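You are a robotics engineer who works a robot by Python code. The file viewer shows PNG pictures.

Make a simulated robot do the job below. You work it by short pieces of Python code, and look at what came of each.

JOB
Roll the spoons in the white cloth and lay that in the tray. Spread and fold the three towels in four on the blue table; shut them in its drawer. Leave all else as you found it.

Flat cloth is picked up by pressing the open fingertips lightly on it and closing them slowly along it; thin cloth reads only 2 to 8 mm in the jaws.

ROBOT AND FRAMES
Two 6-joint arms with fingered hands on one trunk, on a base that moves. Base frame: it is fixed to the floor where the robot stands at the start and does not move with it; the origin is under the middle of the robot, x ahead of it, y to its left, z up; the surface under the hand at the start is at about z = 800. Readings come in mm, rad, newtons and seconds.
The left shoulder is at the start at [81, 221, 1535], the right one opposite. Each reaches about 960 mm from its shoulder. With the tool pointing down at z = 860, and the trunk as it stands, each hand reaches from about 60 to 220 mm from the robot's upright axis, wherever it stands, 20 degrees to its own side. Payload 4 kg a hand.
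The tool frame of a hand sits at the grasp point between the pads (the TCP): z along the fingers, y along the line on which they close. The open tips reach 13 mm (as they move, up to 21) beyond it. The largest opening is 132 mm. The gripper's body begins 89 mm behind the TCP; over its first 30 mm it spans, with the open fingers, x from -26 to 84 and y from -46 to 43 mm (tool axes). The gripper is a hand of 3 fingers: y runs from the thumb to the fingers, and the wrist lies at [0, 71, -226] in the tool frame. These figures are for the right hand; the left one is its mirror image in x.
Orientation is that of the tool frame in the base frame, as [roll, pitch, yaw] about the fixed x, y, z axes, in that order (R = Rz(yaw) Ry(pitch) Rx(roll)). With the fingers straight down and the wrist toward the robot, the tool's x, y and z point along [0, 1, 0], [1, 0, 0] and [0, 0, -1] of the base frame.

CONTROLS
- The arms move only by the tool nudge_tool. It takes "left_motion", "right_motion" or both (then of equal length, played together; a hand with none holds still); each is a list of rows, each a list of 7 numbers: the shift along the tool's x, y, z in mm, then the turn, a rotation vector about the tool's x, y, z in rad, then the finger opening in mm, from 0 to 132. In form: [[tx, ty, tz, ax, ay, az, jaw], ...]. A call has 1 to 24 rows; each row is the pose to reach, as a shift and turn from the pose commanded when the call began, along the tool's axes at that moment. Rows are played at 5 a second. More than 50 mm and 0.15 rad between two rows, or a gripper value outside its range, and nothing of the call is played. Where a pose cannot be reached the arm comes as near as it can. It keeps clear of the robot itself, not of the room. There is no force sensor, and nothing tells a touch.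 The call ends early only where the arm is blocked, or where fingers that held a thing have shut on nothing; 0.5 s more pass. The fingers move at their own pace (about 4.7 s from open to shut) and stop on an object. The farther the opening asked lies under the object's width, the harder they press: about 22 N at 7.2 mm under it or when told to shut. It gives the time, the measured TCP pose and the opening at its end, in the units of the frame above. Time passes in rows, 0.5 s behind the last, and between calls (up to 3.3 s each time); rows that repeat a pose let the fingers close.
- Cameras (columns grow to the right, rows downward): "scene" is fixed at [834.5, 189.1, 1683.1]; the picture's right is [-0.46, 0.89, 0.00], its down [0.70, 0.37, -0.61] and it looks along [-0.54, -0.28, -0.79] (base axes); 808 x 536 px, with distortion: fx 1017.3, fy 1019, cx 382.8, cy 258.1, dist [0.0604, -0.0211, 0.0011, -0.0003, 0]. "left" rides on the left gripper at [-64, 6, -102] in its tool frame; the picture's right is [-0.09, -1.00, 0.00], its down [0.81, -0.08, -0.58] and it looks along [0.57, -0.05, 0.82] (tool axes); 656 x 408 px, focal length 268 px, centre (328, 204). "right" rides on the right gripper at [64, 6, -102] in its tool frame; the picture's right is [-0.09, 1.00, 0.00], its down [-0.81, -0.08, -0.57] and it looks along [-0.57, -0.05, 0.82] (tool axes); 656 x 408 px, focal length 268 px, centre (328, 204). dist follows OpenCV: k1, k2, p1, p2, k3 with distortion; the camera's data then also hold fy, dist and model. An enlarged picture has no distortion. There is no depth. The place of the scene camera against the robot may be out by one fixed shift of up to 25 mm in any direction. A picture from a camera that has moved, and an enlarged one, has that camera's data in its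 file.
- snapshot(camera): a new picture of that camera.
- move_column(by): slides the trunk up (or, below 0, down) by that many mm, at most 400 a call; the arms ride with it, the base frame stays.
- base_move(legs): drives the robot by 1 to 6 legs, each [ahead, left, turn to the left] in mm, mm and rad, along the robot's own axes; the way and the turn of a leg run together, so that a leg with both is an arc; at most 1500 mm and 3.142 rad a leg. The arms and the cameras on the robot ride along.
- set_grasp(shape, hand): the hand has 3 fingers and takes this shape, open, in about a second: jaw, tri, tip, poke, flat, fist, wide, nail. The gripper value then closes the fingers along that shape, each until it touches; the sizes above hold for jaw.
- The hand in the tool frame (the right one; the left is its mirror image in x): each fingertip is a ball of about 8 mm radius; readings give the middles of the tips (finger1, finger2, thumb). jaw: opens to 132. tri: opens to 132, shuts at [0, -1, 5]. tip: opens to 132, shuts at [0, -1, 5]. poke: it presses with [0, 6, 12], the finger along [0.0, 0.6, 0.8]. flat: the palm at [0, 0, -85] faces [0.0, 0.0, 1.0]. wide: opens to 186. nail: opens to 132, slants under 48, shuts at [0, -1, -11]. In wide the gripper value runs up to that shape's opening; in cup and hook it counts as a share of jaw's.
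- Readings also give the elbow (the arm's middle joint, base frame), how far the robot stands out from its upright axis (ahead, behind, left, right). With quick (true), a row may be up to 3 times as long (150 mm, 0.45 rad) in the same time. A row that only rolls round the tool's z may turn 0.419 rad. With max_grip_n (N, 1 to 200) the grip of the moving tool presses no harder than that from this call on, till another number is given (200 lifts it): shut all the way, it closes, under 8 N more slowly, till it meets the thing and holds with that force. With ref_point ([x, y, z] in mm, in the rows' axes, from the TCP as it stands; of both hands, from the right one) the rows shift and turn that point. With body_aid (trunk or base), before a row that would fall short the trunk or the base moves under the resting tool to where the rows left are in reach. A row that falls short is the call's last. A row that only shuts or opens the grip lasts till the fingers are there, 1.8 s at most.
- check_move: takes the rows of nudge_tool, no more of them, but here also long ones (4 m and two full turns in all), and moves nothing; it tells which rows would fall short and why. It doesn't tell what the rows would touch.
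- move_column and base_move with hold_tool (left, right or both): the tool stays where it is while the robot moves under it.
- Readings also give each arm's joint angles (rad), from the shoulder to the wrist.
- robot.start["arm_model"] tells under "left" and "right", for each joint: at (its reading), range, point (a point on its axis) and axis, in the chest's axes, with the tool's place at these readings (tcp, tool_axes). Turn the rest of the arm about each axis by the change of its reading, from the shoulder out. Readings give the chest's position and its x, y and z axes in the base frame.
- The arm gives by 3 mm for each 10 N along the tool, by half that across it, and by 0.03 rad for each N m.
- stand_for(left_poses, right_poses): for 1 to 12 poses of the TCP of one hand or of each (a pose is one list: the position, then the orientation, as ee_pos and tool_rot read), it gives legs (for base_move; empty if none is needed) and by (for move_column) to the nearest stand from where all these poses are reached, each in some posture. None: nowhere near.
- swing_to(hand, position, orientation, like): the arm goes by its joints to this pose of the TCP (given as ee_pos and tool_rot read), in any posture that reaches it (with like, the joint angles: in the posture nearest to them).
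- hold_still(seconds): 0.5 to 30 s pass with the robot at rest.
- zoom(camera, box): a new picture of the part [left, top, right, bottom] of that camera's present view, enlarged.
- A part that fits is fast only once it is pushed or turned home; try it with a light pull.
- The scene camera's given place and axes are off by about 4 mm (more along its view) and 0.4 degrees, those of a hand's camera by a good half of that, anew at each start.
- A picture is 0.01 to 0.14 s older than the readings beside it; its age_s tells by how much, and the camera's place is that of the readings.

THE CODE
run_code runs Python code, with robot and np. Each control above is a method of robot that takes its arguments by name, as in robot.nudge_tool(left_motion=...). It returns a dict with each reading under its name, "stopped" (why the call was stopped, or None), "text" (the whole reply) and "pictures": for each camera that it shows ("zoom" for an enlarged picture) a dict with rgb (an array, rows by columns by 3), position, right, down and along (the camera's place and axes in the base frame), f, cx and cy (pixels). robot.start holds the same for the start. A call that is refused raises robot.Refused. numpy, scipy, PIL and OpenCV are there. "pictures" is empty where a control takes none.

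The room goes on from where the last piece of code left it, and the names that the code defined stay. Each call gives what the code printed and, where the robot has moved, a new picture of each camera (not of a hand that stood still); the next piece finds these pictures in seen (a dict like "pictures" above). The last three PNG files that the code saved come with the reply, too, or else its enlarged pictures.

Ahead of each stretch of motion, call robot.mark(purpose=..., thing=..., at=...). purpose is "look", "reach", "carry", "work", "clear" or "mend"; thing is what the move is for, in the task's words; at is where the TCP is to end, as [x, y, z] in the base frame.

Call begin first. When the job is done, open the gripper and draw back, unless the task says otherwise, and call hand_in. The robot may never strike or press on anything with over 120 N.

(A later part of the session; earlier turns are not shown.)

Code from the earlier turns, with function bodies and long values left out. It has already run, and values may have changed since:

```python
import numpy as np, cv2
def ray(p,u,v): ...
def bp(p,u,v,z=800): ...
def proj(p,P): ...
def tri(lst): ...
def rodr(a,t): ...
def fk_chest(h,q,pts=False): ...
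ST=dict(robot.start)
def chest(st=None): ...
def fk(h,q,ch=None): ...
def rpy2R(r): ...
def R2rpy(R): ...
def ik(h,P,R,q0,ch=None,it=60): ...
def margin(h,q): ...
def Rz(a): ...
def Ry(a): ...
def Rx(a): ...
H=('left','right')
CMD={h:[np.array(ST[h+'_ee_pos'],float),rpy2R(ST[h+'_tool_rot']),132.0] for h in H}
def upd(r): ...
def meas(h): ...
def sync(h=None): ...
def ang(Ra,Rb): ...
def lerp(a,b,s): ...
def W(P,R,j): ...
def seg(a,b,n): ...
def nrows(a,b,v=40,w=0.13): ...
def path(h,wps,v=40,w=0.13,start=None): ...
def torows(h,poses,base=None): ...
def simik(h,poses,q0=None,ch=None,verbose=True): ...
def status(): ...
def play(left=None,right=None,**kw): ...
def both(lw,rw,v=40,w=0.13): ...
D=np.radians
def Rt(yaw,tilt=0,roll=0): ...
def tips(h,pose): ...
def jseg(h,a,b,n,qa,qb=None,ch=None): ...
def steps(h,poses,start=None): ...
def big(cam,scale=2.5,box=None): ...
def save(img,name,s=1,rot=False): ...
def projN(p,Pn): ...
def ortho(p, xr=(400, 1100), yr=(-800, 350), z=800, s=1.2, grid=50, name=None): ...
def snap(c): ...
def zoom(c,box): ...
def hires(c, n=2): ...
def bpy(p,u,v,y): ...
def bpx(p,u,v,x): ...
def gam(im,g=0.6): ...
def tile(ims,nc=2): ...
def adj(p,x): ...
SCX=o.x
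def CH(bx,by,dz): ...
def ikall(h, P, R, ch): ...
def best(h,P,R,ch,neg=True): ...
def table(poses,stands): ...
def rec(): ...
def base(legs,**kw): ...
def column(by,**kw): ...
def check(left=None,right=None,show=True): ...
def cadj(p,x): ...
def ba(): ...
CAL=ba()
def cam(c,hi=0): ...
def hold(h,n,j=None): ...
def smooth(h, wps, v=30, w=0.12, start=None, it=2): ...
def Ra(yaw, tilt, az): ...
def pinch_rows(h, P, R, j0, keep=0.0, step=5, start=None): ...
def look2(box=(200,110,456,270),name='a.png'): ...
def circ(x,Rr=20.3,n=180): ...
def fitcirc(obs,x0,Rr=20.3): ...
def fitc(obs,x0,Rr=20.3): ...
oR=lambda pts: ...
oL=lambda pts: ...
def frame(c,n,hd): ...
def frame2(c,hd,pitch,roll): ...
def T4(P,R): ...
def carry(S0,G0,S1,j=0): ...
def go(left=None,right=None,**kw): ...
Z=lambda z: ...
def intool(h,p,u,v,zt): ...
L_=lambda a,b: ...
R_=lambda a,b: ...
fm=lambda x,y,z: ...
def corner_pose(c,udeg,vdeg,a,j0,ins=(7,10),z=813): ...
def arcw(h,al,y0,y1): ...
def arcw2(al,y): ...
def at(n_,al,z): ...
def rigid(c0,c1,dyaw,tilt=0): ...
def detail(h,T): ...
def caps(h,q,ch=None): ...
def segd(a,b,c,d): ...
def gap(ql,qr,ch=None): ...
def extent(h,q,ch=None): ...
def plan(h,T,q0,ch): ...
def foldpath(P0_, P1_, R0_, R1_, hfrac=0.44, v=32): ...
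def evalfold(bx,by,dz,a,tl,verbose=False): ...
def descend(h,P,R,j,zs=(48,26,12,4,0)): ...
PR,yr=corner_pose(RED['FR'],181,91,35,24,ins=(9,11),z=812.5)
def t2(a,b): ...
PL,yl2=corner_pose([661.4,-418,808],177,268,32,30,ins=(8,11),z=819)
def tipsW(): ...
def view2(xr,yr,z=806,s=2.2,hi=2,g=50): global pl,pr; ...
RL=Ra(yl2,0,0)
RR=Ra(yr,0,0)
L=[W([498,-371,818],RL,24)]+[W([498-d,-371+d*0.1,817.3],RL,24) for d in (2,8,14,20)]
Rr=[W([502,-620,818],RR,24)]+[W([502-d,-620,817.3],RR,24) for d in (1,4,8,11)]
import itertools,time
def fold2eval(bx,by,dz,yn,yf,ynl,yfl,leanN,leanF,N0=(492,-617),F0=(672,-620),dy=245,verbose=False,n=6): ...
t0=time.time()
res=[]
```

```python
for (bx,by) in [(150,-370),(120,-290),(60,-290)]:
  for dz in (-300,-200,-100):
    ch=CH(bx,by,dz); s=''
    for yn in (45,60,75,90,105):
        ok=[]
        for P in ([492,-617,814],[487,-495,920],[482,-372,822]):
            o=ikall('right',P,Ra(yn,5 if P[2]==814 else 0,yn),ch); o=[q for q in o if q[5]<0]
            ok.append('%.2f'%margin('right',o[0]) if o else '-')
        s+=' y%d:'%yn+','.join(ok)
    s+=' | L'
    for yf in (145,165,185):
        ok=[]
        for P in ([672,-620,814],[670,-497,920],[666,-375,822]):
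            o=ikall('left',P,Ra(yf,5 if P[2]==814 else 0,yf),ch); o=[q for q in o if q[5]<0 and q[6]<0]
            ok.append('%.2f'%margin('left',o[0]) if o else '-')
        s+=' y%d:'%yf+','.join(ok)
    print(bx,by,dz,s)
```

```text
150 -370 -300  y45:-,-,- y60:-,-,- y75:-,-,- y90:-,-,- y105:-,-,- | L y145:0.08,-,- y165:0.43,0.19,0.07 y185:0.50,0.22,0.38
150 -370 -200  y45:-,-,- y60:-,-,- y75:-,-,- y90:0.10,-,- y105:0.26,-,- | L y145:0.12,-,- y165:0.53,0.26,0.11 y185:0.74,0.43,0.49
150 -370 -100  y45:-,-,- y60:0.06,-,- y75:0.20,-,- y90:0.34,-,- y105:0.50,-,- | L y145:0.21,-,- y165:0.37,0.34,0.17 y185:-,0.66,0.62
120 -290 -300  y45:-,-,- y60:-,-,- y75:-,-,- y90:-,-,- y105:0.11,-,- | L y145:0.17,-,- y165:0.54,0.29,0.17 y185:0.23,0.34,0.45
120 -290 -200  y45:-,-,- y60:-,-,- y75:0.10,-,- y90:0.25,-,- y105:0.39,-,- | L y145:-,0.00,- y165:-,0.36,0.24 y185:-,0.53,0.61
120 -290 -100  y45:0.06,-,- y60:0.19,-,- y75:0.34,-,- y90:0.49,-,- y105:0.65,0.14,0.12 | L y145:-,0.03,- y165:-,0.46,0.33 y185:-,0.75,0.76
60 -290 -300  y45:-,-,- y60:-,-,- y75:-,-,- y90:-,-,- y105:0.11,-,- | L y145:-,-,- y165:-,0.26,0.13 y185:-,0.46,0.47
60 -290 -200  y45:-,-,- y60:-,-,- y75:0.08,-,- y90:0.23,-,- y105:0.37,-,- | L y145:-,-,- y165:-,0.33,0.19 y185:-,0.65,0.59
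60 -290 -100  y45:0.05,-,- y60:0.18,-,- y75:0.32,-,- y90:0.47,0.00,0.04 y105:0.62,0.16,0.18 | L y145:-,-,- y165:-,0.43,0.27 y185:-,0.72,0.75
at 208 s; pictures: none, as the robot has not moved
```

```python
def CHh(bx,by,hd,dz):
    R=Rz(D(hd)); return np.array([bx,by,1534.6+dz])+R@np.array([3.,0,0]),R
def colclear(bx,by,hd):
    R=Rz(D(hd))[:2,:2]; pts=np.array([[-40,y] for y in np.linspace(-120,120,25)]+[[x,120] for x in np.linspace(-200,-40,9)])@R.T+[bx,by]
    def dr(p,x0,x1,y0,y1):
        dx=np.maximum(np.maximum(x0-p[:,0],p[:,0]-x1),0); dy=np.maximum(np.maximum(y0-p[:,1],p[:,1]-y1),0); return np.hypot(dx,dy).min()
    return min(dr(pts,110,452,-242,220),dr(pts,70,110,-35,5))
def Rl(yaw,fwd,side,t=0): # fwd: fingers toward +x; side: fingers toward -y
    return Rx(D(-side))@Ry(D(-fwd))@Ra(yaw,t,yaw)
print(Rl(90,10,20)[:,2])
def f2path(p,N0,F0,dy,n=7,h=105):
    Rn=[Rl(p['yn'],p['lf'],0,5),Rl(p['yn1'],p['nf1'],p['ns1'])]; Rf=[Rl(p['yf'],0,0,5),Rl(p['yf1'],p['ff1'],p['fs1'])]
    A=[];B=[]
    for s in np.linspace(0,1,n):
        z=814+np.sin(np.pi*s)*h+8*s; sy=0.5-0.5*np.cos(np.pi*s)
        a=lerp(W([*F0,0],Rf[0],0),W([F0[0]-6,F0[1]+dy,0],Rf[1],0),sy); a[0][2]=z; A.append(a)
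        b=lerp(W([*N0,0],Rn[0],0),W([N0[0]-8,N0[1]+dy,0],Rn[1],0),sy); b[0][2]=z; b[1]=Ry(D(-p['nfm']*np.sin(np.pi*s)))@b[1]; B.append(b)
    return A,B
def f2score(p,N0=(492,-617),F0=(672,-620),dy=245,verbose=False):
    cc=colclear(p['bx'],p['by'],p['hd'])
    if cc<15: return -500+cc
    ch=CHh(p['bx'],p['by'],p['hd'],p['dz']); A,B=f2path(p,N0,F0,dy)
    ql=ik('left',A[0][0],A[0][1],[-.6,.6,0,1.1,0,-1.3,-2.7],ch); qr=ik('right',B[0][0],B[0][1],[0.2,0,0,1.7,-.7,-1.7,-1.5],ch)
    qa,wa=plan('left',A,ql[0],ch); qb,wb=plan('right',B,qr[0],ch)
    err=wa[0]+wb[0]+300*(wa[1]+wb[1])
    g=[gap(a,b,ch) for a,b in zip(qa,qb)]; gm=min(x[0] for x in g); wall=min(extent('right',q,ch)[0][1] for q in qb)
    if verbose: print(np.round(qa,2),'\n',np.round(qb,2),[(round(x[0]),x[1],x[2]) for x in g],wall,cc,err)
    m=min(wa[2],wb[2])
    return -3*err+min(gm,20)+200*min(m,0.08)+min(wall+690,0)+0.25*min(p['ns1'],35)+0.1*min(p['fs1'],30)-0.25*abs(p['yn']-55)-0.15*abs(p['yn1']-100)-1.0*max(p['lf']-2,0)-0.1*abs(p['hd'])-0.1*abs(p['yf']-145)-0.1*abs(p['yf1']-150)
BND=dict(bx=(0,150),by=(-370,-150),hd=(-35,0),dz=(-300,0),yn=(45,105),lf=(0,8),yn1=(45,150),nf1=(0,45),ns1=(-20,40),nfm=(0,20),yf=(135,170),yf1=(140,190),ff1=(-25,15),fs1=(-10,40))
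def optimize(f,p,BND,n=600,seed=0,sig=0.12):
    rng=np.random.default_rng(seed); s=f(p)
    for i in range(n):
        q=dict(p); sg=sig*(1-0.85*i/n)
        for k,(a,b) in BND.items():
            if rng.random()<0.35: q[k]=float(np.clip(q[k]+rng.normal()*sg*(b-a),a,b))
        t=f(q)
        if t>s: p,s=q,t
    return p,s
t0=time.time()
p1=dict(bx=80,by=-260,hd=-20,dz=-130,yn=70,lf=2,yn1=90,nf1=25,ns1=0,nfm=5,yf=150,yf1=165,ff1=0,fs1=0)
print(f2score(p1,verbose=True))
p1,s1=optimize(f2score,p1,BND,500); print(time.time()-t0,s1,{k:round(v) for k,v in p1.items()}); f2score(p1,verbose=True)
```

```text
[ 0.17 -0.34 -0.93]
[[-0.56  0.85  0.    0.43 -0.28 -0.73 -2.61]
 [-0.55  0.83  0.    0.61 -0.29 -0.88 -2.63]
 [-0.51  0.64  0.    1.07 -0.26 -1.13 -2.7 ]
 [-0.45  0.49  0.    1.36 -0.26 -1.25 -2.73]
 [-0.38  0.36  0.    1.53 -0.26 -1.26 -2.74]
 [-0.32  0.25  0.    1.57 -0.27 -1.18 -2.73]
 [-0.3   0.21  0.    1.47 -0.28 -1.04 -2.7 ]] 
 [[-0.17  0.12  0.    1.58 -0.61 -1.75 -1.48]
 [-0.21  0.09  0.    1.78 -0.62 -1.84 -1.53]
 [-0.34  0.03  0.    1.96 -0.66 -1.88 -1.49]
 [-0.53 -0.03  0.    2.04 -0.72 -1.88 -1.37]
 [-0.73 -0.06  0.    2.01 -0.79 -1.84 -1.21]
 [-0.87 -0.06  0.    1.88 -0.82 -1.79 -1.06]
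 [-0.91 -0.05  0.    1.72 -0.81 -1.71 -0.95]] [(-6, 'fore', 'wrist'), (-7, 'fore', 'wrist'), (-3, 'fore', 'wrist'), (4, 'fore', 'wrist'), (3, 'fore', 'wrist'), (-9, 'fore0', 'wrist'), (-16, 'fore0', 'wrist')] -680.3894891857051 26.545287632356093 36.98487293629285
-120.38598160997945
40.481300830841064 25.82187818837365 {'bx': 78, 'by': -239, 'hd': -25, 'dz': -174, 'yn': 105, 'lf': 1, 'yn1': 110, 'nf1': 45, 'ns1': 26, 'nfm': 5, 'yf': 142, 'yf1': 162, 'ff1': 1, 'fs1': 15}
[[-0.5   1.01  0.    0.22 -0.25 -0.65 -2.72]
 [-0.48  0.76  0.    0.86 -0.17 -1.02 -2.82]
 [-0.43  0.61  0.    1.25 -0.14 -1.2  -2.83]
 [-0.35  0.45  0.    1.55 -0.11 -1.28 -2.82]
 [-0.25  0.29  0.    1.73 -0.06 -1.25 -2.8 ]
 [-0.17  0.16  0.    1.78 -0.02 -1.13 -2.8 ]
 [-0.13  0.1   0.    1.7   0.   -0.97 -2.8 ]] 
 [[-0.2   0.13  0.    1.7  -0.53 -1.5  -2.1 ]
 [-0.25  0.08  0.    1.9  -0.55 -1.56 -2.11]
 [-0.41 -0.02  0.    2.09 -0.69 -1.52 -1.99]
 [-0.68 -0.13  0.    2.14 -0.96 -1.45 -1.72]
 [-0.95 -0.18  0.    2.03 -1.27 -1.45 -1.42]
 [-1.12 -0.15  0.    1.81 -1.45 -1.51 -1.18]
 [-1.16 -0.11  0.    1.6  -1.49 -1.53 -1.03]] [(20, 'fore', 'wrist'), (21, 'fore', 'wrist'), (37, 'fore', 'wrist'), (44, 'fore0', 'wrist'), (31, 'elbow', 'wrist'), (22, 'elbow', 'wrist'), (28, 'elbow', 'wrist')] -681.7148071305522 18.294044808136803 0.03482840308987125
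at 208 s; pictures: none, as the robot has not moved
```

```python
status()
ps=cam('scene',2); s=2
for nm,uv,z in [('cab foot',(370,110),0),('cab corner low',(692,190),100),('cab corner low z0',(692,190),0),('can top FL',(700,145),420),('can top FR',(527,100),420),('can top FL 500',(700,145),500),('can top FL 350',(700,145),350),('wall/floor',(250,165),0)]:
    print(nm,bp(ps,uv[0]*s,uv[1]*s,z))
save(gam(ps['rgb']),'b.png',0.9)
pl=cam('left',2); pr=cam('right',2)
save(tile([gam(ortho(pl,(-100,600),(-750,100),250,0.9,100)),gam(ortho(pr,(-100,600),(-750,100),250,0.9,100))]),'a.png')
```

```text
left [ 478.2 -368.1  816.6] cmd [ 478.  -369.   817.3] dang 0.003 open 24.1 q [-0.944, -0.096, 0.0, 2.211, -0.742, -1.904, -2.025]
right [ 491.9 -619.3  817.5] cmd [ 491.  -620.   817.3] dang 0.005 open 23.4 q [-0.049, -0.428, 0.0, 2.482, -0.401, -1.47, -2.573]
t 207.9 base [150.7, -369.8, 0.008] chest [152.2, -370.6, 1274.7]
cab foot [-679.27 -622.99    0.  ]
cab corner low [-690.24  119.37  100.  ]
cab corner low z0 [-787.4   114.76    0.  ]
can top FL [-484.15  115.95  420.  ]
can top FR [-448.84 -185.34  420.  ]
can top FL 500 [-399.69  120.82  500.  ]
can top FL 350 [-558.05  111.7   350.  ]
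wall/floor [-401.98 -777.38    0.  ]
at 208 s; pictures: b.png, a.png
```

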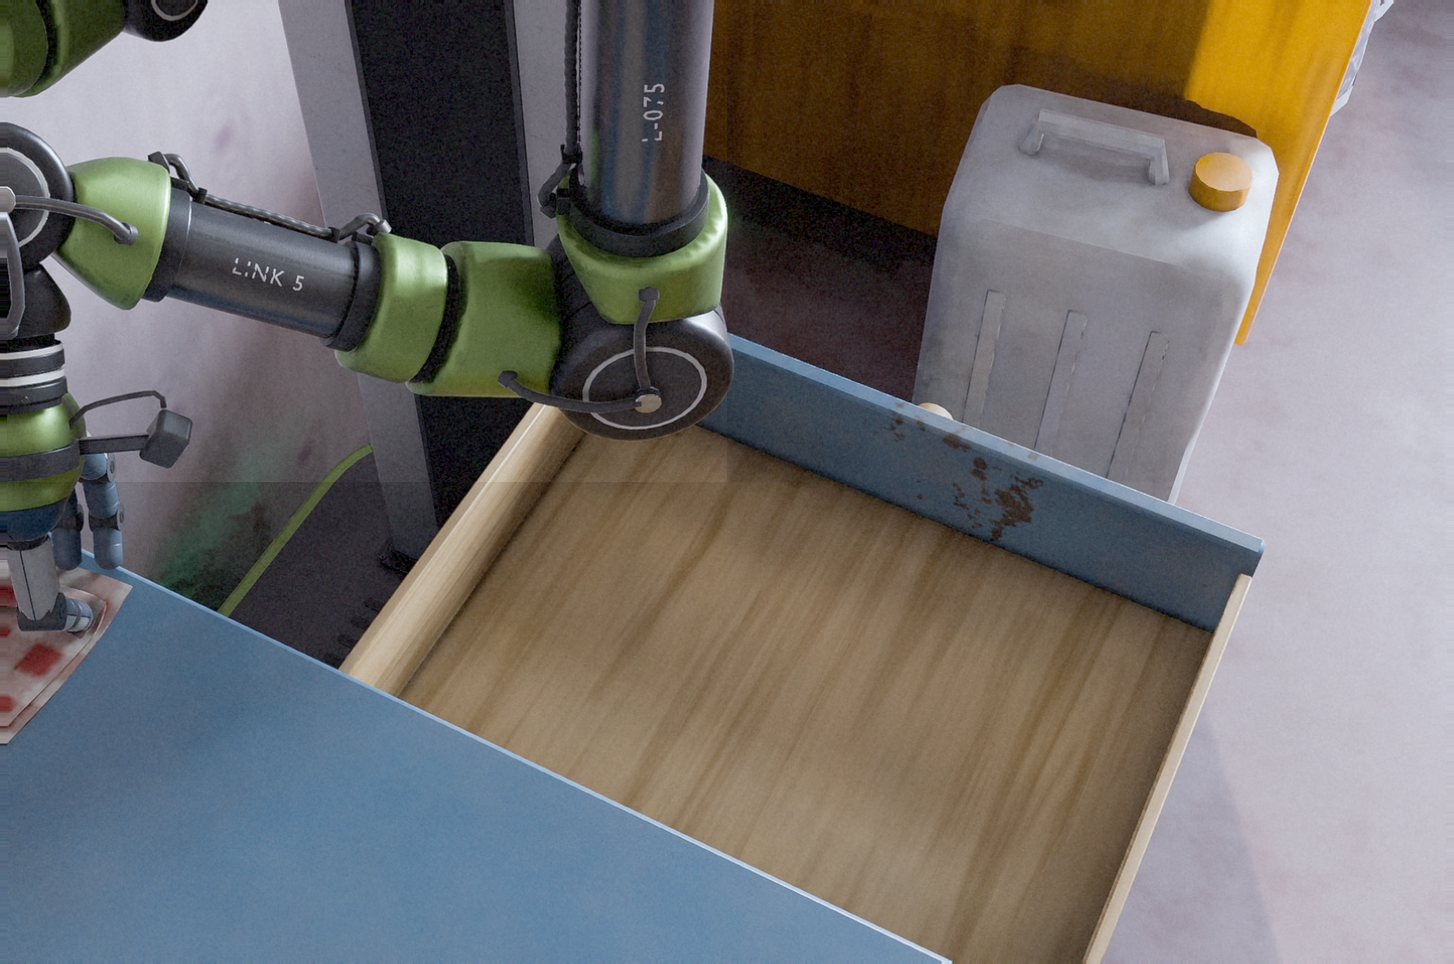

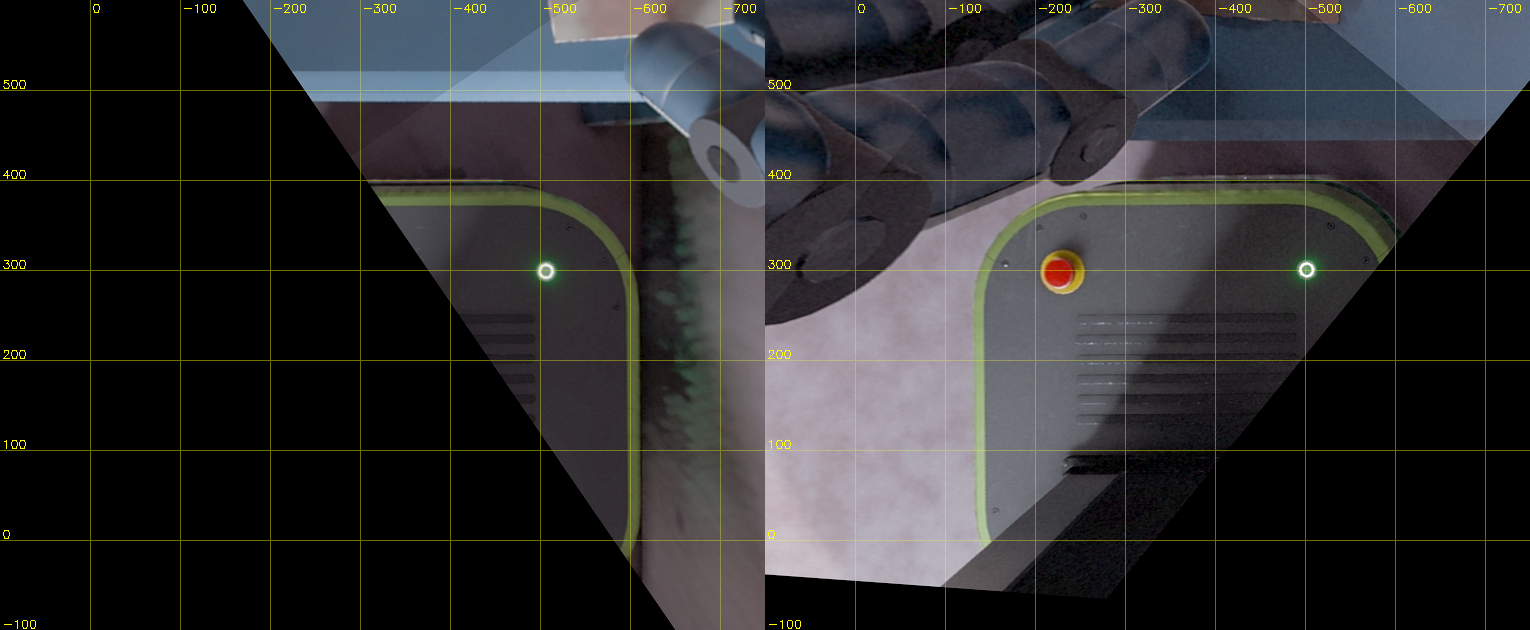

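```python
def Re(roll,lean,az=0): return Rz(D(az))@Rt(roll,lean)
def f2path(p,N0,F0,dy,n=7,h=112):
    Rf=[Rl(p['yf'],0,0,5),Rl(p['yf1'],p['ff1'],p['fs1'])]
    A=[];B=[]
    for s in np.linspace(0,1,n):
        z=np.sin(np.pi*s)*h; sy=0.5-0.5*np.cos(np.pi*s)
        a=lerp(W([*F0,0],Rf[0],0),W([F0[0],F0[1]+dy-20,0],Rf[1],0),sy); a[0][2]=815+z+12*s; A.append(a)
        B.append(W([N0[0],N0[1]+dy*sy,803+z+15*s],Re(p['r1']*s,p['l0']+(p['l1']-p['l0'])*s,p['az0']+(p['az1']-p['az0'])*s),0))
    return A,B
def f2score(p,N0=(440,-630),F0=(617,-622),dy=265,verbose=False):
    cc=colclear(p['bx'],p['by'],p['hd'])
    if cc<25: return -500+cc
    ch=CHh(p['bx'],p['by'],p['hd'],p['dz']); A,B=f2path(p,N0,F0,dy)
    pre=[B[0][0]-B[0][1][:,2]*50,B[0][1],60]; B=[pre]+B; A=[A[0]]+A
    ql=ik('left',A[0][0],A[0][1],[-.6,.6,0,1.1,0,-1.3,-2.7],ch); qr=ik('right',B[0][0],B[0][1],[0,-.5,0,1.9,0,-0.8,0],ch)
    qa,wa=plan('left',A,ql[0],ch); qb,wb=plan('right',B,qr[0],ch)
    err=wa[0]+wb[0]+300*(wa[1]+wb[1])
    g=[gap(a,b,ch) for a,b in zip(qa,qb)]; gm=min(x[0] for x in g); wall=min(extent('right',q,ch)[0][1] for q in qb)
    if verbose: print(np.round(qa,2),'\n',np.round(qb,2),[(round(x[0]),x[1],x[2]) for x in g],wall,cc,err)
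    m=min(wa[2],wb[2],min(q[3] for q in qa)-0.3); sing=min(abs(q[5]) for q in qb)
    return -3*err+0.5*min(gm,35)+150*min(m,0.15)+min(wall+690,0)+20*min(sing,0.45)+0.15*min(p['fs1'],35)+0.15*min(p['r1'],155)+0.3*min(p['l0'],80)+0.1*min(p['l1'],65)-0.1*abs(p['hd'])-0.1*abs(p['yf']-150)-0.1*abs(p['yf1']-150)-0.15*abs(p['az0'])-0.1*abs(p['az1'])-0.1*abs(p['ff1'])
BND=dict(bx=(-80,100),by=(-370,-200),hd=(-30,0),dz=(-300,0),r1=(110,170),l0=(60,85),l1=(35,85),az0=(-25,25),az1=(-25,40),yf=(140,170),yf1=(140,190),ff1=(-15,15),fs1=(0,45))
p1=dict(bx=30,by=-320,hd=-15,dz=-170,r1=145,l0=75,l1=55,az0=0,az1=10,yf=150,yf1=165,ff1=0,fs1=20)
t0=time.time(); p1,s1=optimize(f2score,p1,BND,550); print(time.time()-t0,s1,{k:round(v) for k,v in p1.items()}); f2score(p1,verbose=True)
```

```text
31.89395499229431 105.44413882505978 {'bx': 58, 'by': -255, 'hd': -12, 'dz': -251, 'r1': 167, 'l0': 84, 'l1': 70, 'az0': 0, 'az1': 0, 'yf': 150, 'yf1': 162, 'ff1': 0, 'fs1': 36}
[[-0.73  0.94  0.    0.6  -0.28 -0.99 -2.63]
 [-0.73  0.94  0.    0.6  -0.28 -0.99 -2.63]
 [-0.71  0.83  0.    0.97 -0.22 -1.21 -2.7 ]
 [-0.64  0.68  0.    1.36 -0.14 -1.35 -2.73]
 [-0.53  0.51  0.    1.68 -0.02 -1.38 -2.72]
 [-0.39  0.33  0.    1.88  0.13 -1.29 -2.71]
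 [-0.27  0.17  0.    1.92  0.28 -1.11 -2.76]
 [-0.22  0.08  0.    1.84  0.37 -0.94 -2.84]] 
 [[ 0.82 -0.59  0.    2.13  0.69 -1.19 -1.18]
 [ 0.6  -0.5   0.    2.07  0.6  -1.07 -0.97]
 [ 0.37 -0.6   0.    2.29  0.15 -0.88 -0.89]
 [-0.09 -0.68  0.    2.41 -0.62 -0.86 -0.49]
 [-0.65 -0.65  0.    2.39 -1.24 -1.22 -0.35]
 [-0.99 -0.56  0.    2.24 -1.58 -1.41 -0.56]
 [-1.12 -0.5   0.    2.04 -1.81 -1.36 -0.8 ]
 [-1.1  -0.5   0.    1.87 -2.05 -1.15 -0.95]] [(153, 'fing', 'tip'), (106, 'fing', 'tip'), (104, 'fing', 'tip'), (103, 'fing', 'tip'), (101, 'fing', 'tip'), (100, 'fing', 'tip'), (95, 'fing', 'tip'), (92, 'fing', 'tip')] -689.7280141676927 64.86245668687079 0.012381922719159428
at 208 s; pictures: none, as the robot has not moved
```

```python
for bx,by,hd,dz in [(58,-255,-12,-251),(50,-260,-12,-200),(40,-270,-15,-200),(40,-270,-15,-230),(60,-280,-8,-220),(70,-290,0,-240),(30,-260,-18,-210)]:
    p=dict(p1,bx=bx,by=by,hd=hd,dz=dz,r1=155,l0=80,l1=65)
    ch=CHh(bx,by,hd,dz); A,B=f2path(p,(440,-630),(617,-622),265)
    ql=ik('left',A[0][0],A[0][1],[-.6,.6,0,1.1,0,-1.3,-2.7],ch); qr=ik('right',B[0][0],B[0][1],[0,-.5,0,1.9,0,-0.8,0],ch)
    qa,wa=plan('left',A,ql[0],ch); qb,wb=plan('right',B,qr[0],ch)
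    T=path('right',[W([440,-425,803],Re(180,75),0),W([420,-425,1060],Re(180,30,10),0),W([390,-115,1010],Re(180,15,10),0),W([225,-115,724],Re(180,8,5),0)],start=B[-1])
    qt,wt=plan('right',T,qb[-1],ch)
    print((bx,by,hd,dz),'col %.0f'%colclear(bx,by,hd),'L err %.0f elb %.2f m %.2f'%(wa[0],qa[0][3],wa[2]),'R err %.0f m %.2f wall %.0f'%(wb[0],wb[2],min(extent('right',q,ch)[0][1] for q in qb)),'T err %.0f m %.2f step %.2f wall %.0f'%(wt[0],wt[2],wt[3],min(extent('right',q,ch)[0][1] for q in qt)),np.round(qt[-1],2))
```

```text
(58, -255, -12, -251) col 66 L err 0 elb 0.58 m 0.16 R err 0 m 0.11 wall -691 T err 135 m 0.00 step 0.89 wall -671 [-1.69 -0.04  0.    1.81 -0.82 -1.57 -1.84]
(50, -260, -12, -200) col 74 L err 55 elb 0.15 m 0.00 R err 0 m 0.26 wall -690 T err 100 m 0.00 step 0.97 wall -656 [-1.67 -0.03  0.    1.65 -0.82 -1.46 -1.74]
(40, -270, -15, -200) col 78 L err 0 elb 0.45 m 0.02 R err 0 m 0.29 wall -692 T err 69 m 0.00 step 0.91 wall -652 [-1.67  0.01  0.    1.6  -0.81 -1.41 -1.77]
(40, -270, -15, -230) col 78 L err 0 elb 0.64 m 0.07 R err 0 m 0.21 wall -692 T err 82 m 0.00 step 0.82 wall -658 [-1.67  0.01  0.    1.69 -0.81 -1.47 -1.84]
(60, -280, -8, -220) col 73 L err 0 elb 0.48 m 0.06 R err 0 m 0.17 wall -702 T err 140 m 0.00 step 0.59 wall -713 [-1.67  0.01  0.    1.66 -0.83 -1.55 -1.73]
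(70, -290, 0, -240) col 80 L err 0 elb 0.24 m 0.07 R err 0 m 0.07 wall -744 T err 215 m 0.00 step 0.44 wall -776 [-1.64  0.02  0.    1.71 -0.84 -1.66 -1.7 ]
(30, -260, -18, -210) col 81 L err 0 elb 0.49 m 0.04 R err 0 m 0.30 wall -693 T err 50 m 0.00 step 1.06 wall -630 [-1.66 -0.    0.    1.65 -0.8  -1.39 -1.84]
at 208 s; pictures: none, as the robot has not moved
```

```python
robot.mark(purpose='work',thing='red towel, draw hem over the table edge',at=[497,-382,815])
RL=Ra(yl2,1.5,yl2); RR=Ra(yr,1.5,yr)
def drag_rows(P0_,P1_,R,j,n,z):
    out=[]
    for s in np.linspace(0,1,n+1)[1:]:
        s=0.5*s+0.5*(3*s*s-2*s**3); out.append(W([P0_[0]+(P1_[0]-P0_[0])*s,P0_[1]+(P1_[1]-P0_[1])*s,z],R,j))
    return out
L=[W([482,-370,830],RL,26),W([515,-376,834],RL,28),W([545,-382,828],RL,30),W([550,-382,819],RL,30),W([550,-382,814.3],RL,30)]+drag_rows([550,-382],[498,-382],RL,30,5,814.3)
Rr=[W([496,-619,830],RR,26),W([526,-614,834],RR,28),W([555,-610,828],RR,30),W([560,-610,819],RR,30),W([560,-610,814.3],RR,30)]+drag_rows([560,-610],[502,-610],RR,30,5,814.3)
go(L,Rr)
view2((390,720),(-690,-310),z=804); tipsW()
```

```text
left n 10 err 0.0 0.000 margin 0.07 maxstep 0.08 q [-0.9, -0.03, 0.0, 2.14, -0.7, -1.89, -2.04]
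right n 10 err 0.0 0.000 margin 0.08 maxstep 0.10 q [-0.07, -0.37, 0.0, 2.44, -0.4, -1.52, -2.56]
left [ 500.  -380.7  816.4] cmd [ 498.  -382.   814.3] dang 0.008 open 30.0 q [-0.901, -0.033, 0.0, 2.149, -0.71, -1.888, -2.047]
right [ 503.5 -609.5  815.9] cmd [ 502.  -610.   814.3] dang 0.006 open 30.0 q [-0.077, -0.375, 0.0, 2.449, -0.401, -1.515, -2.559]
t 210.4 base [150.8, -369.8, 0.008] chest [152.0, -370.6, 1274.7]
left 30.0 [[-11.6, 22.5, 5.0], [11.2, 22.9, 4.7], [0.0, -24.2, 4.1]] [[474.6, -381.6, 811.8], [485.4, -401.7, 812.2], [521.1, -369.0, 811.8]]
right 30.0 [[12.4, 22.9, 5.1], [-11.9, 23.1, 5.0], [-0.4, -23.5, 3.9]] [[477.5, -606.9, 811.2], [490.9, -586.7, 811.4], [523.1, -622.2, 811.5]]
at 212 s; pictures: scene, right, left, a.png
```

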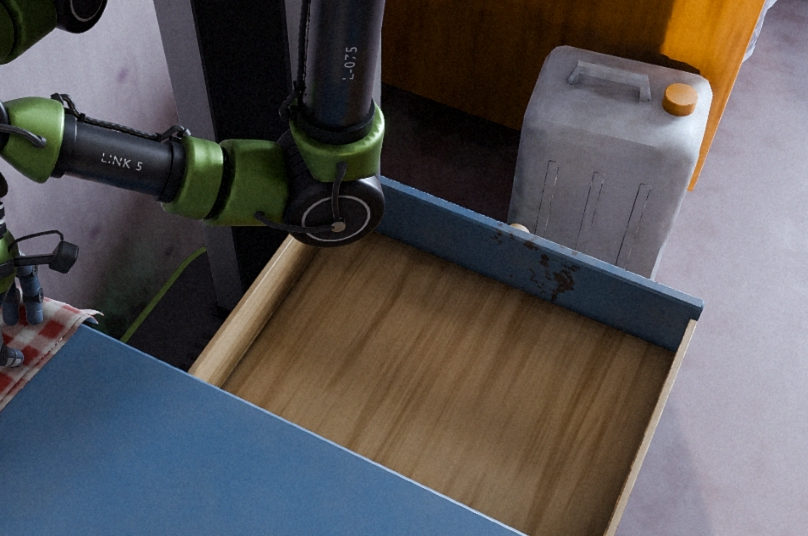

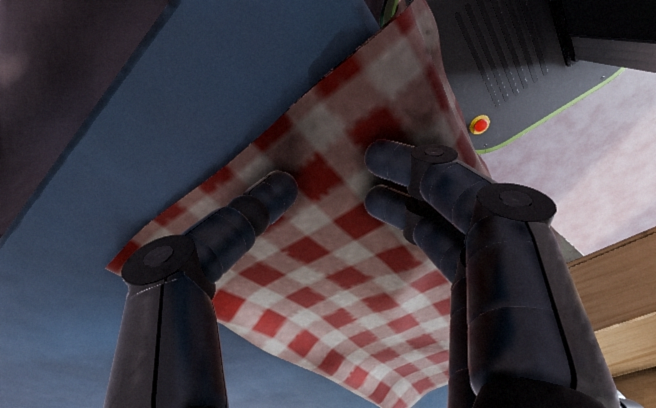

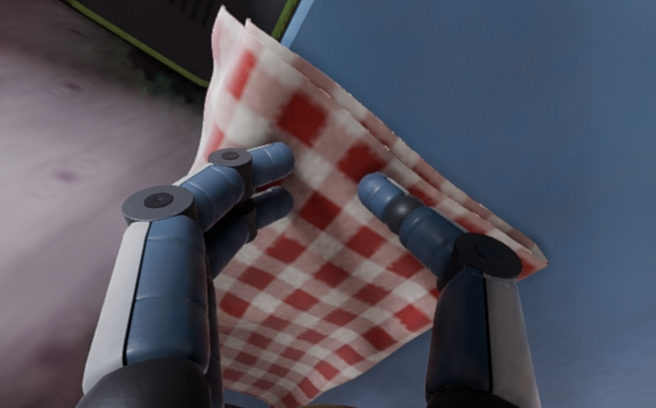

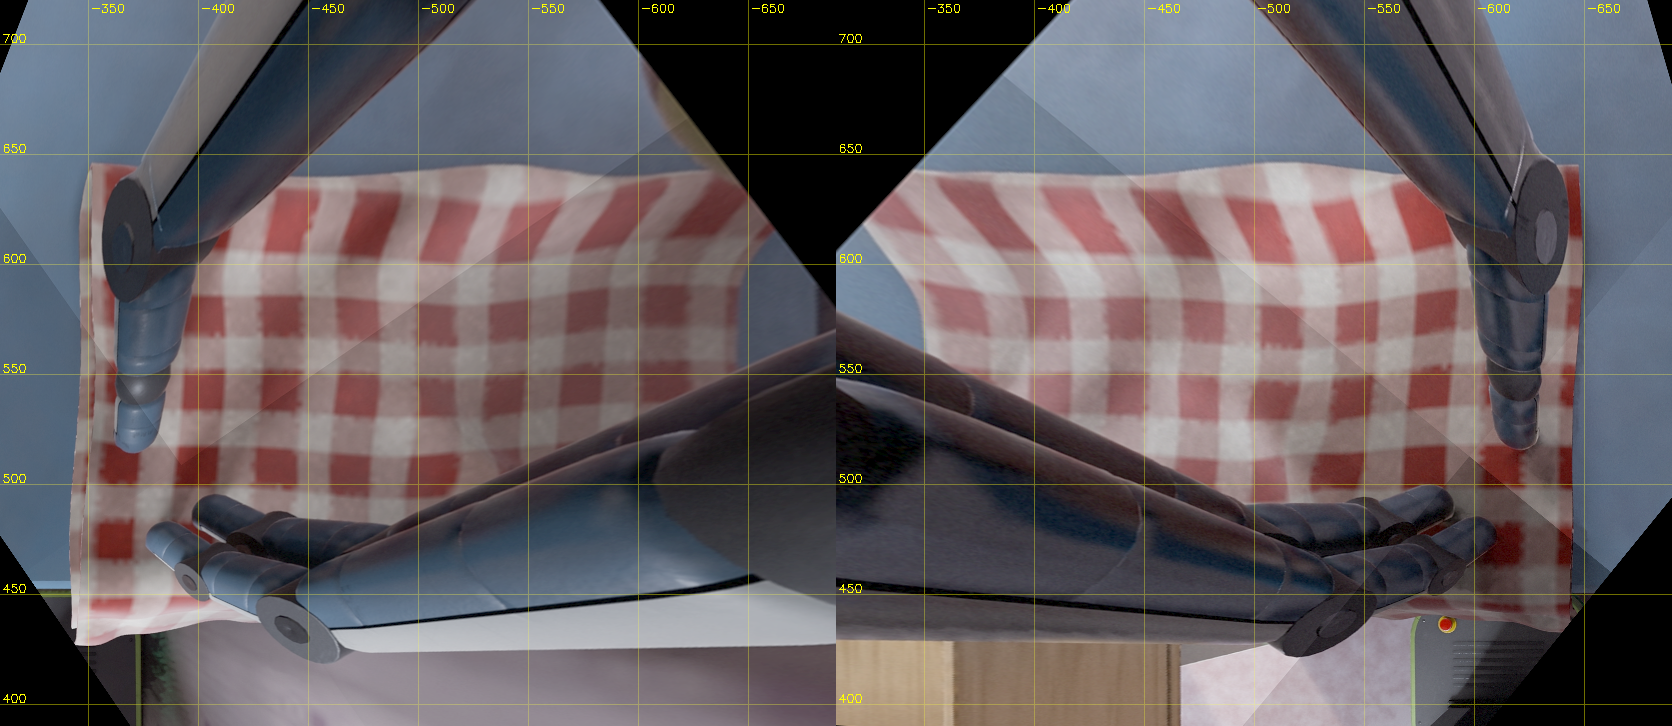

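```python
zs=adj(zoom('scene',[0,265,134,354]),SCX); zl=cadj(zoom('left',[170,0,330,100]),CAL['left']); zr=cadj(zoom('right',[340,0,500,100]),CAL['right'])
save(tile([gam(zs['rgb']),gam(zl['rgb']),gam(zr['rgb'])],2),'a.png')
```

```text
at 212 s; pictures: a.png
```

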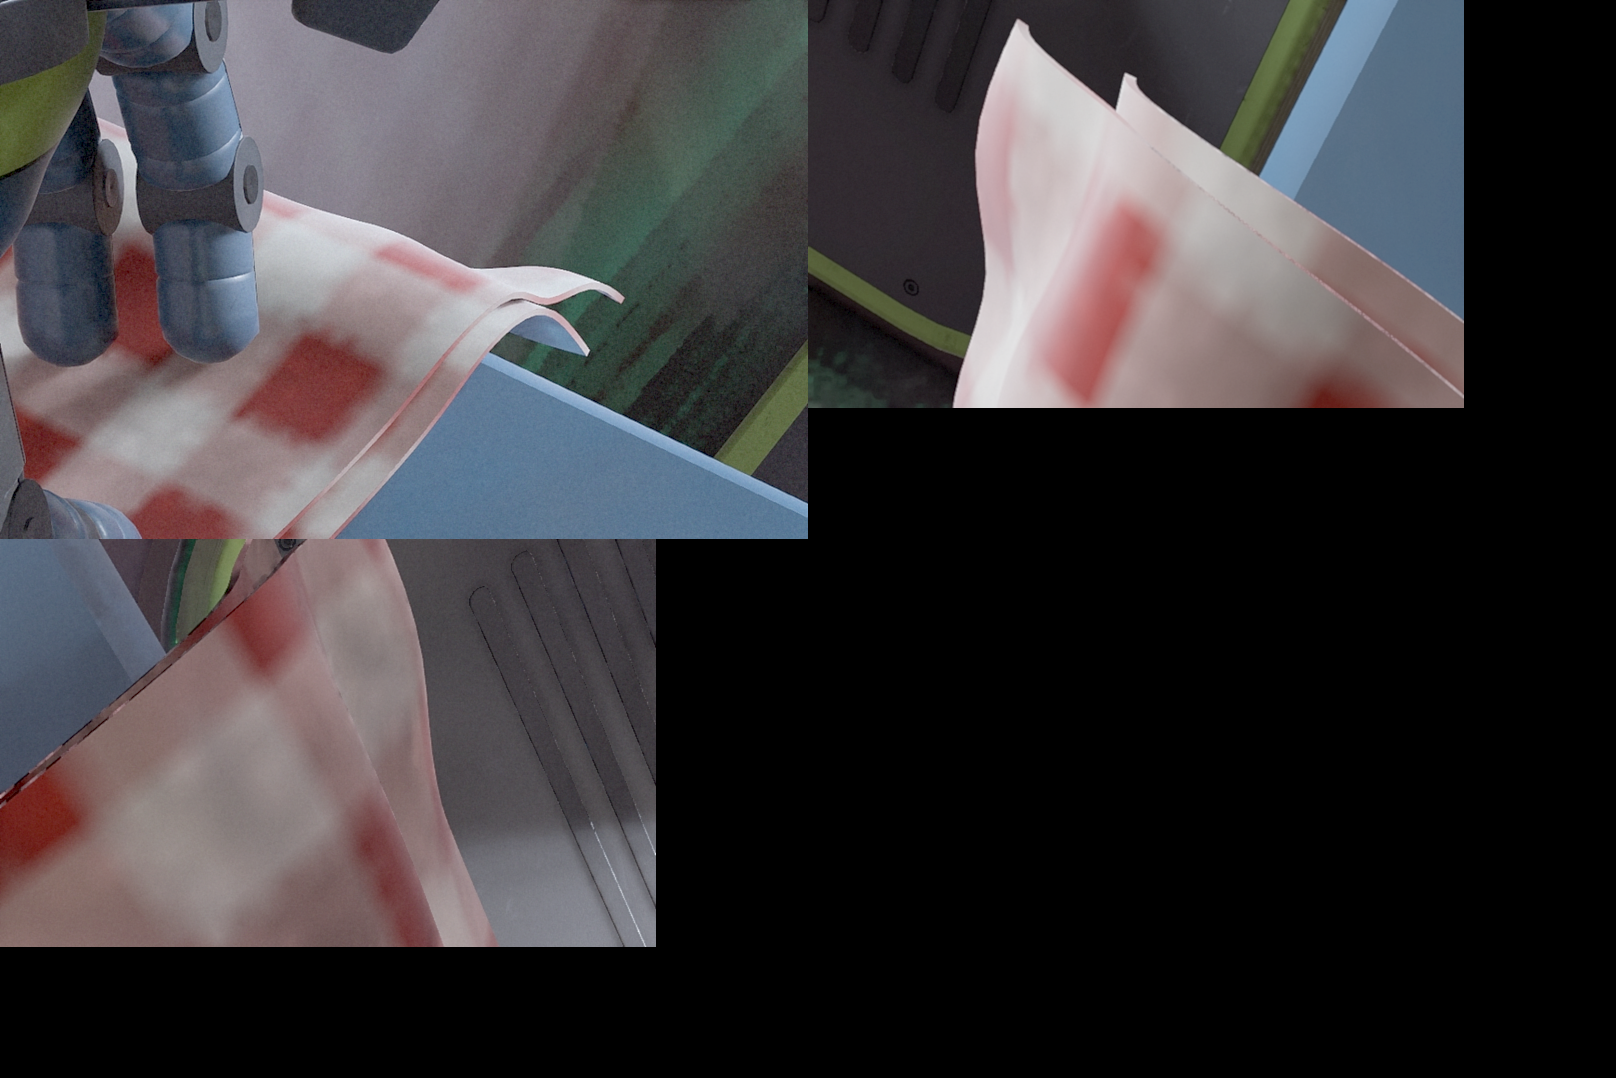

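```python
print(bpy(zs,622,300,-346),bpy(zs,588,354,-343),bpy(zs,550,310,-343),bpy(zs,545,303,-346),bpy(zs,590,285,-346),bpy(zs,484,354,-343))
print(tri([(zs,622,300),(zl,212,20)]),tri([(zs,588,354),(zl,322,74)]))
```

```text
[ 426.36 -346.    777.71] [ 439.16 -343.    779.89] [ 443.1 -343.   798.4] [ 441.34 -346.    796.19] [ 431.47 -346.    788.86] [ 458.47 -343.    805.34]
(array([ 422.02, -349.42,  771.56]), [np.float64(1.5107448282674916), np.float64(1.5107448282674631)]) (array([ 434.19, -347.18,  772.  ]), [np.float64(1.572671094873978), np.float64(1.5726710948738967)])
at 212 s; pictures: none, as the robot has not moved
```

```python
robot.mark(purpose='reach',thing='red towel, right edge',at=[436,-627,795])
column(34)
def arc_leg(x0,y0,h0,x1,y1,h1):
    d=h1-h0; v=Rz(-(h0+d/2))[:2,:2]@np.array([x1-x0,y1-y0]); k=1 if abs(d)<1e-6 else (d/2)/np.sin(d/2)
    return [float(v[0]*k),float(v[1]*k),float(d)]
bx,by,hd=ST['robot x, y, heading']
base([[-45,0,0],arc_leg(bx-45,by,hd,45,-265,D(-14))])
for h in H: CMD[h][2]=30
status(); print(ST['stands out'])
view2((390,720),(-690,-310),z=804)
```

```text
column None [152.1, -370.7, 1308.7]
base None [50.1, -267.1, -0.247]
left [ 380.4 -360.   847.9] cmd [ 380.4 -360.   847.9] dang 0.000 open 29.3 q [-0.901, -0.035, 0.0, 2.145, -0.703, -1.888, -2.044]
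right [ 327.5 -582.4  848.3] cmd [ 327.5 -582.4  848.3] dang 0.000 open 30.2 q [-0.077, -0.379, 0.0, 2.445, -0.4, -1.515, -2.557]
t 215.5 base [50.1, -267.1, -0.247] chest [47.2, -264.3, 1308.3]
[410.0, 290.0, 320.0, 320.0]
at 215 s; pictures: scene, right, left, a.png
```

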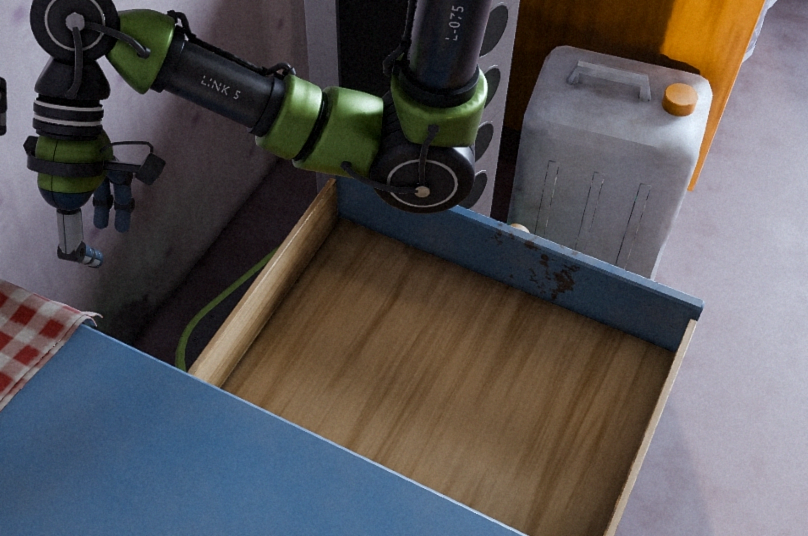

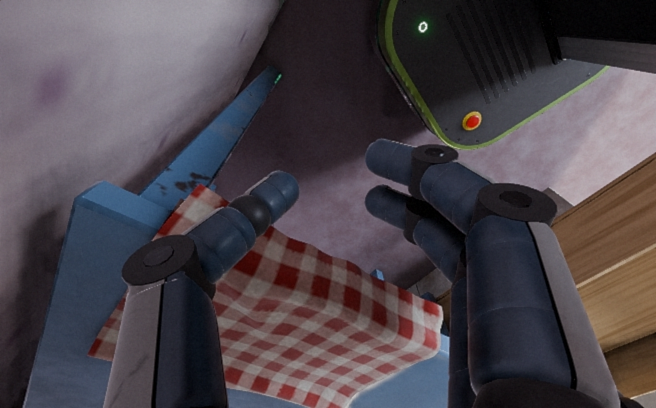

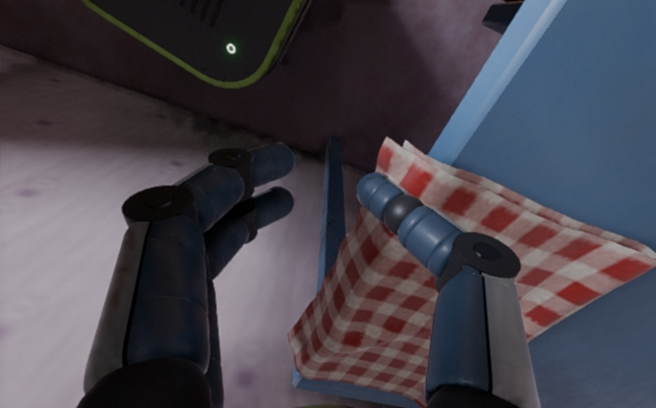

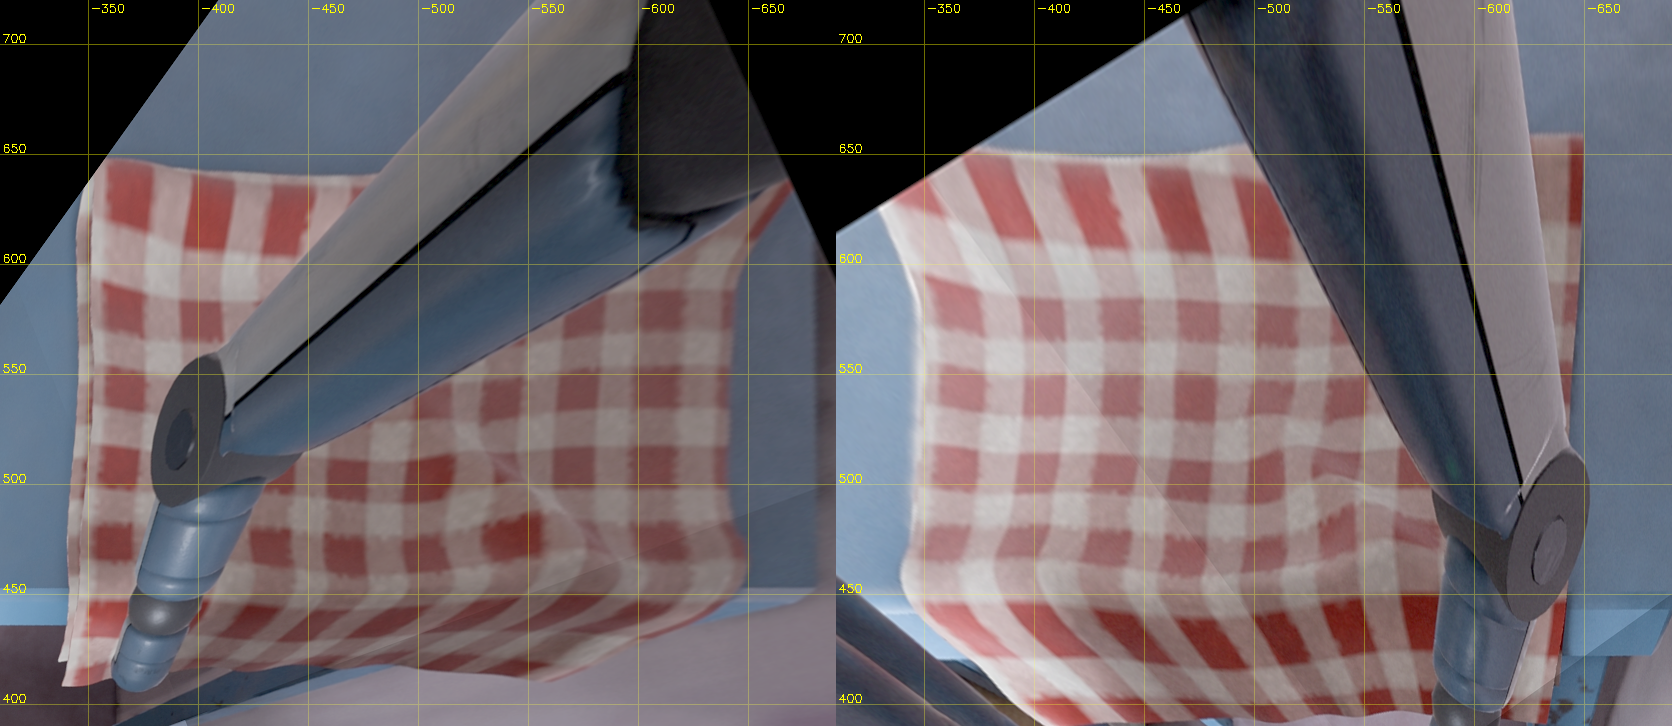

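```python
zr=cadj(zoom('right',[100,160,260,260]),CAL['right']); zl=cadj(zoom('left',[240,290,400,390]),CAL['left'])
save(tile([gam(zl['rgb']),gam(zr['rgb'])],2),'a.png',1.2)
```

```text
at 215 s; pictures: a.png
```

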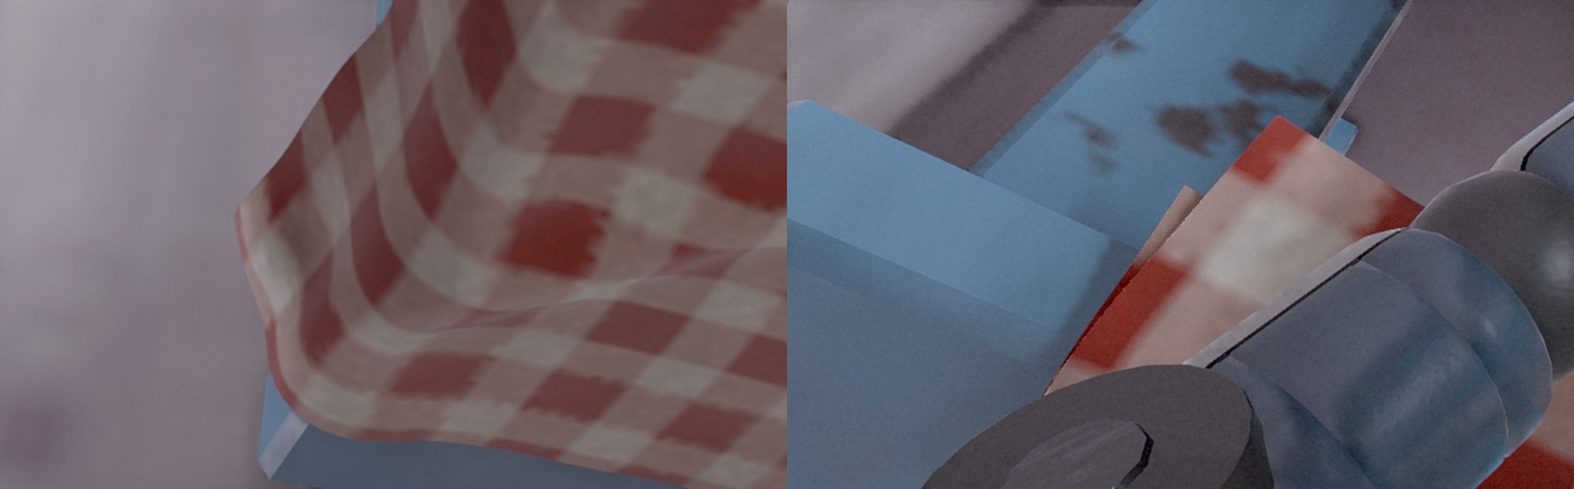

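```python
s=1.2
print('tip',t2((236,213),(1278,116)))
print('bottom tip at x 436/442',bpx(zr,1186/s-656,186/s,436),bpx(zr,1186/s-656,186/s,444))
print('table edge lower at x452',bpx(zr,970/s-656,172/s,452),'upper',bpx(zr,900/s-656,255/s,452))
print('table corner',t2((268,478),(640+787,0)) if 0 else bp(zl,268/s,478/s,800.5))
F0c=np.array([645,-647,803.])
PF,yf=corner_pose(F0c,180,90,30,36,ins=(3,12),z=814); RF=Ra(yf,5,yf); print(PF,yf)
Lp=smooth('left',[W([470,-440,900],Ra(178,0,0),34),W(PF+[-5,5,70],RF,36)],v=35,w=0.1)
Rp=smooth('right',[W([345,-600,835],Re(70,40,-7),60),W([380,-627,785],Re(0,84),84)],v=30,w=0.125)
print(len(Lp),len(Rp))
def stretch(T,n,a):
    T=[a]+T; out=[]
    for u in np.linspace(0,len(T)-1,n+1)[1:]:
        i=min(int(u),len(T)-2); out.append(lerp(T[i],T[i+1],u-i))
    return out
n=max(len(Lp),len(Rp)); Lp=stretch(Lp,n,CMD['left']); Rp=stretch(Rp,n,CMD['right'])
qa,wa=simik('left',Lp); qb,wb=simik('right',Rp); print(np.round(qb,2))
print([round(gap(a,b)[0]) for a,b in zip(qa,qb)],[round(extent('right',q)[0][1]) for q in qb])
r=robot.check_move(left_motion=torows('left',Lp),right_motion=torows('right',Rp)); print(r['text'])
```

```text
tip (array([ 424.88, -635.71,  761.17]), [np.float64(0.15764162306605742), np.float64(0.15764162306599416)])
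bottom tip at x 436/442 [ 436.   -641.69  773.24] [ 444.   -642.68  764.34]
table edge lower at x452 [ 452.   -669.49  773.97] upper [ 452.   -668.12  794.55]
table corner [ 454.82 -690.08  800.5 ]
[ 619.05 -621.75  814.  ] 150.0
11 22
left n 22 err 0.0 0.000 margin 0.14 maxstep 0.13 q [-0.68, 0.87, 0.0, 0.86, -0.24, -1.17, -2.71]
right n 22 err 0.0 0.000 margin 0.11 maxstep 0.15 q [0.7, -0.57, 0.0, 1.98, 0.72, -1.02, -1.21]
[[-0.06 -0.39  0.    2.44 -0.41 -1.49 -2.45]
 [-0.04 -0.42  0.    2.45 -0.43 -1.46 -2.33]
 [-0.03 -0.44  0.    2.45 -0.45 -1.44 -2.2 ]
 [-0.02 -0.47  0.    2.46 -0.47 -1.42 -2.07]
 [-0.01 -0.49  0.    2.46 -0.49 -1.4  -1.94]
 [-0.02 -0.51  0.    2.45 -0.52 -1.39 -1.8 ]
 [-0.02 -0.54  0.    2.45 -0.55 -1.38 -1.65]
 [-0.04 -0.56  0.    2.44 -0.57 -1.38 -1.5 ]
 [-0.06 -0.58  0.    2.44 -0.6  -1.39 -1.35]
 [-0.07 -0.59  0.    2.43 -0.62 -1.4  -1.2 ]
 [-0.06 -0.6   0.    2.42 -0.6  -1.39 -1.08]
 [-0.   -0.61  0.    2.4  -0.53 -1.34 -1.03]
 [ 0.09 -0.62  0.    2.39 -0.42 -1.28 -1.02]
 [ 0.19 -0.63  0.    2.36 -0.29 -1.22 -1.03]
 [ 0.28 -0.63  0.    2.33 -0.16 -1.16 -1.05]
 [ 0.37 -0.63  0.    2.3  -0.03 -1.12 -1.08]
 [ 0.45 -0.62  0.    2.25  0.1  -1.09 -1.11]
 [ 0.52 -0.62  0.    2.21  0.23 -1.07 -1.14]
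 [ 0.58 -0.61  0.    2.15  0.36 -1.05 -1.16]
 [ 0.63 -0.6   0.    2.1   0.48 -1.04 -1.18]
 [ 0.67 -0.58  0.    2.04  0.6  -1.03 -1.2 ]
 [ 0.7  -0.57  0.    1.98  0.72 -1.02 -1.21]]
[30, 31, 35, 41, 49, 59, 69, 82, 94, 102, 103, 105, 109, 115, 121, 129, 137, 146, 156, 166, 177, 189] [-642, -645, -650, -653, -656, -658, -659, -660, -659, -659, -658, -659, -660, -660, -662, -666, -669, -672, -675, -680, -682, -684]
right hand would fall short: row 15, 16, 17, 18, 19, 20, 21, 22 (row 15: the arm would meet the robot's body; short by 6.0 mm and 0.122 rad; the last pose is in reach with the trunk moved by 150.0 mm; with body_aid the robot looks for a place from which the rows are in reach)
left fingertips at the last pose, as now bent (base frame): [[600.0, -596.0, 881.0], [588.0, -616.0, 881.0], [635.0, -629.0, 878.0]]
right fingertips at the last pose, as now bent (base frame): [[388.0, -616.0, 807.0], [388.0, -640.0, 807.0], [382.0, -628.0, 760.0]]
at 215 s; pictures: scene
```

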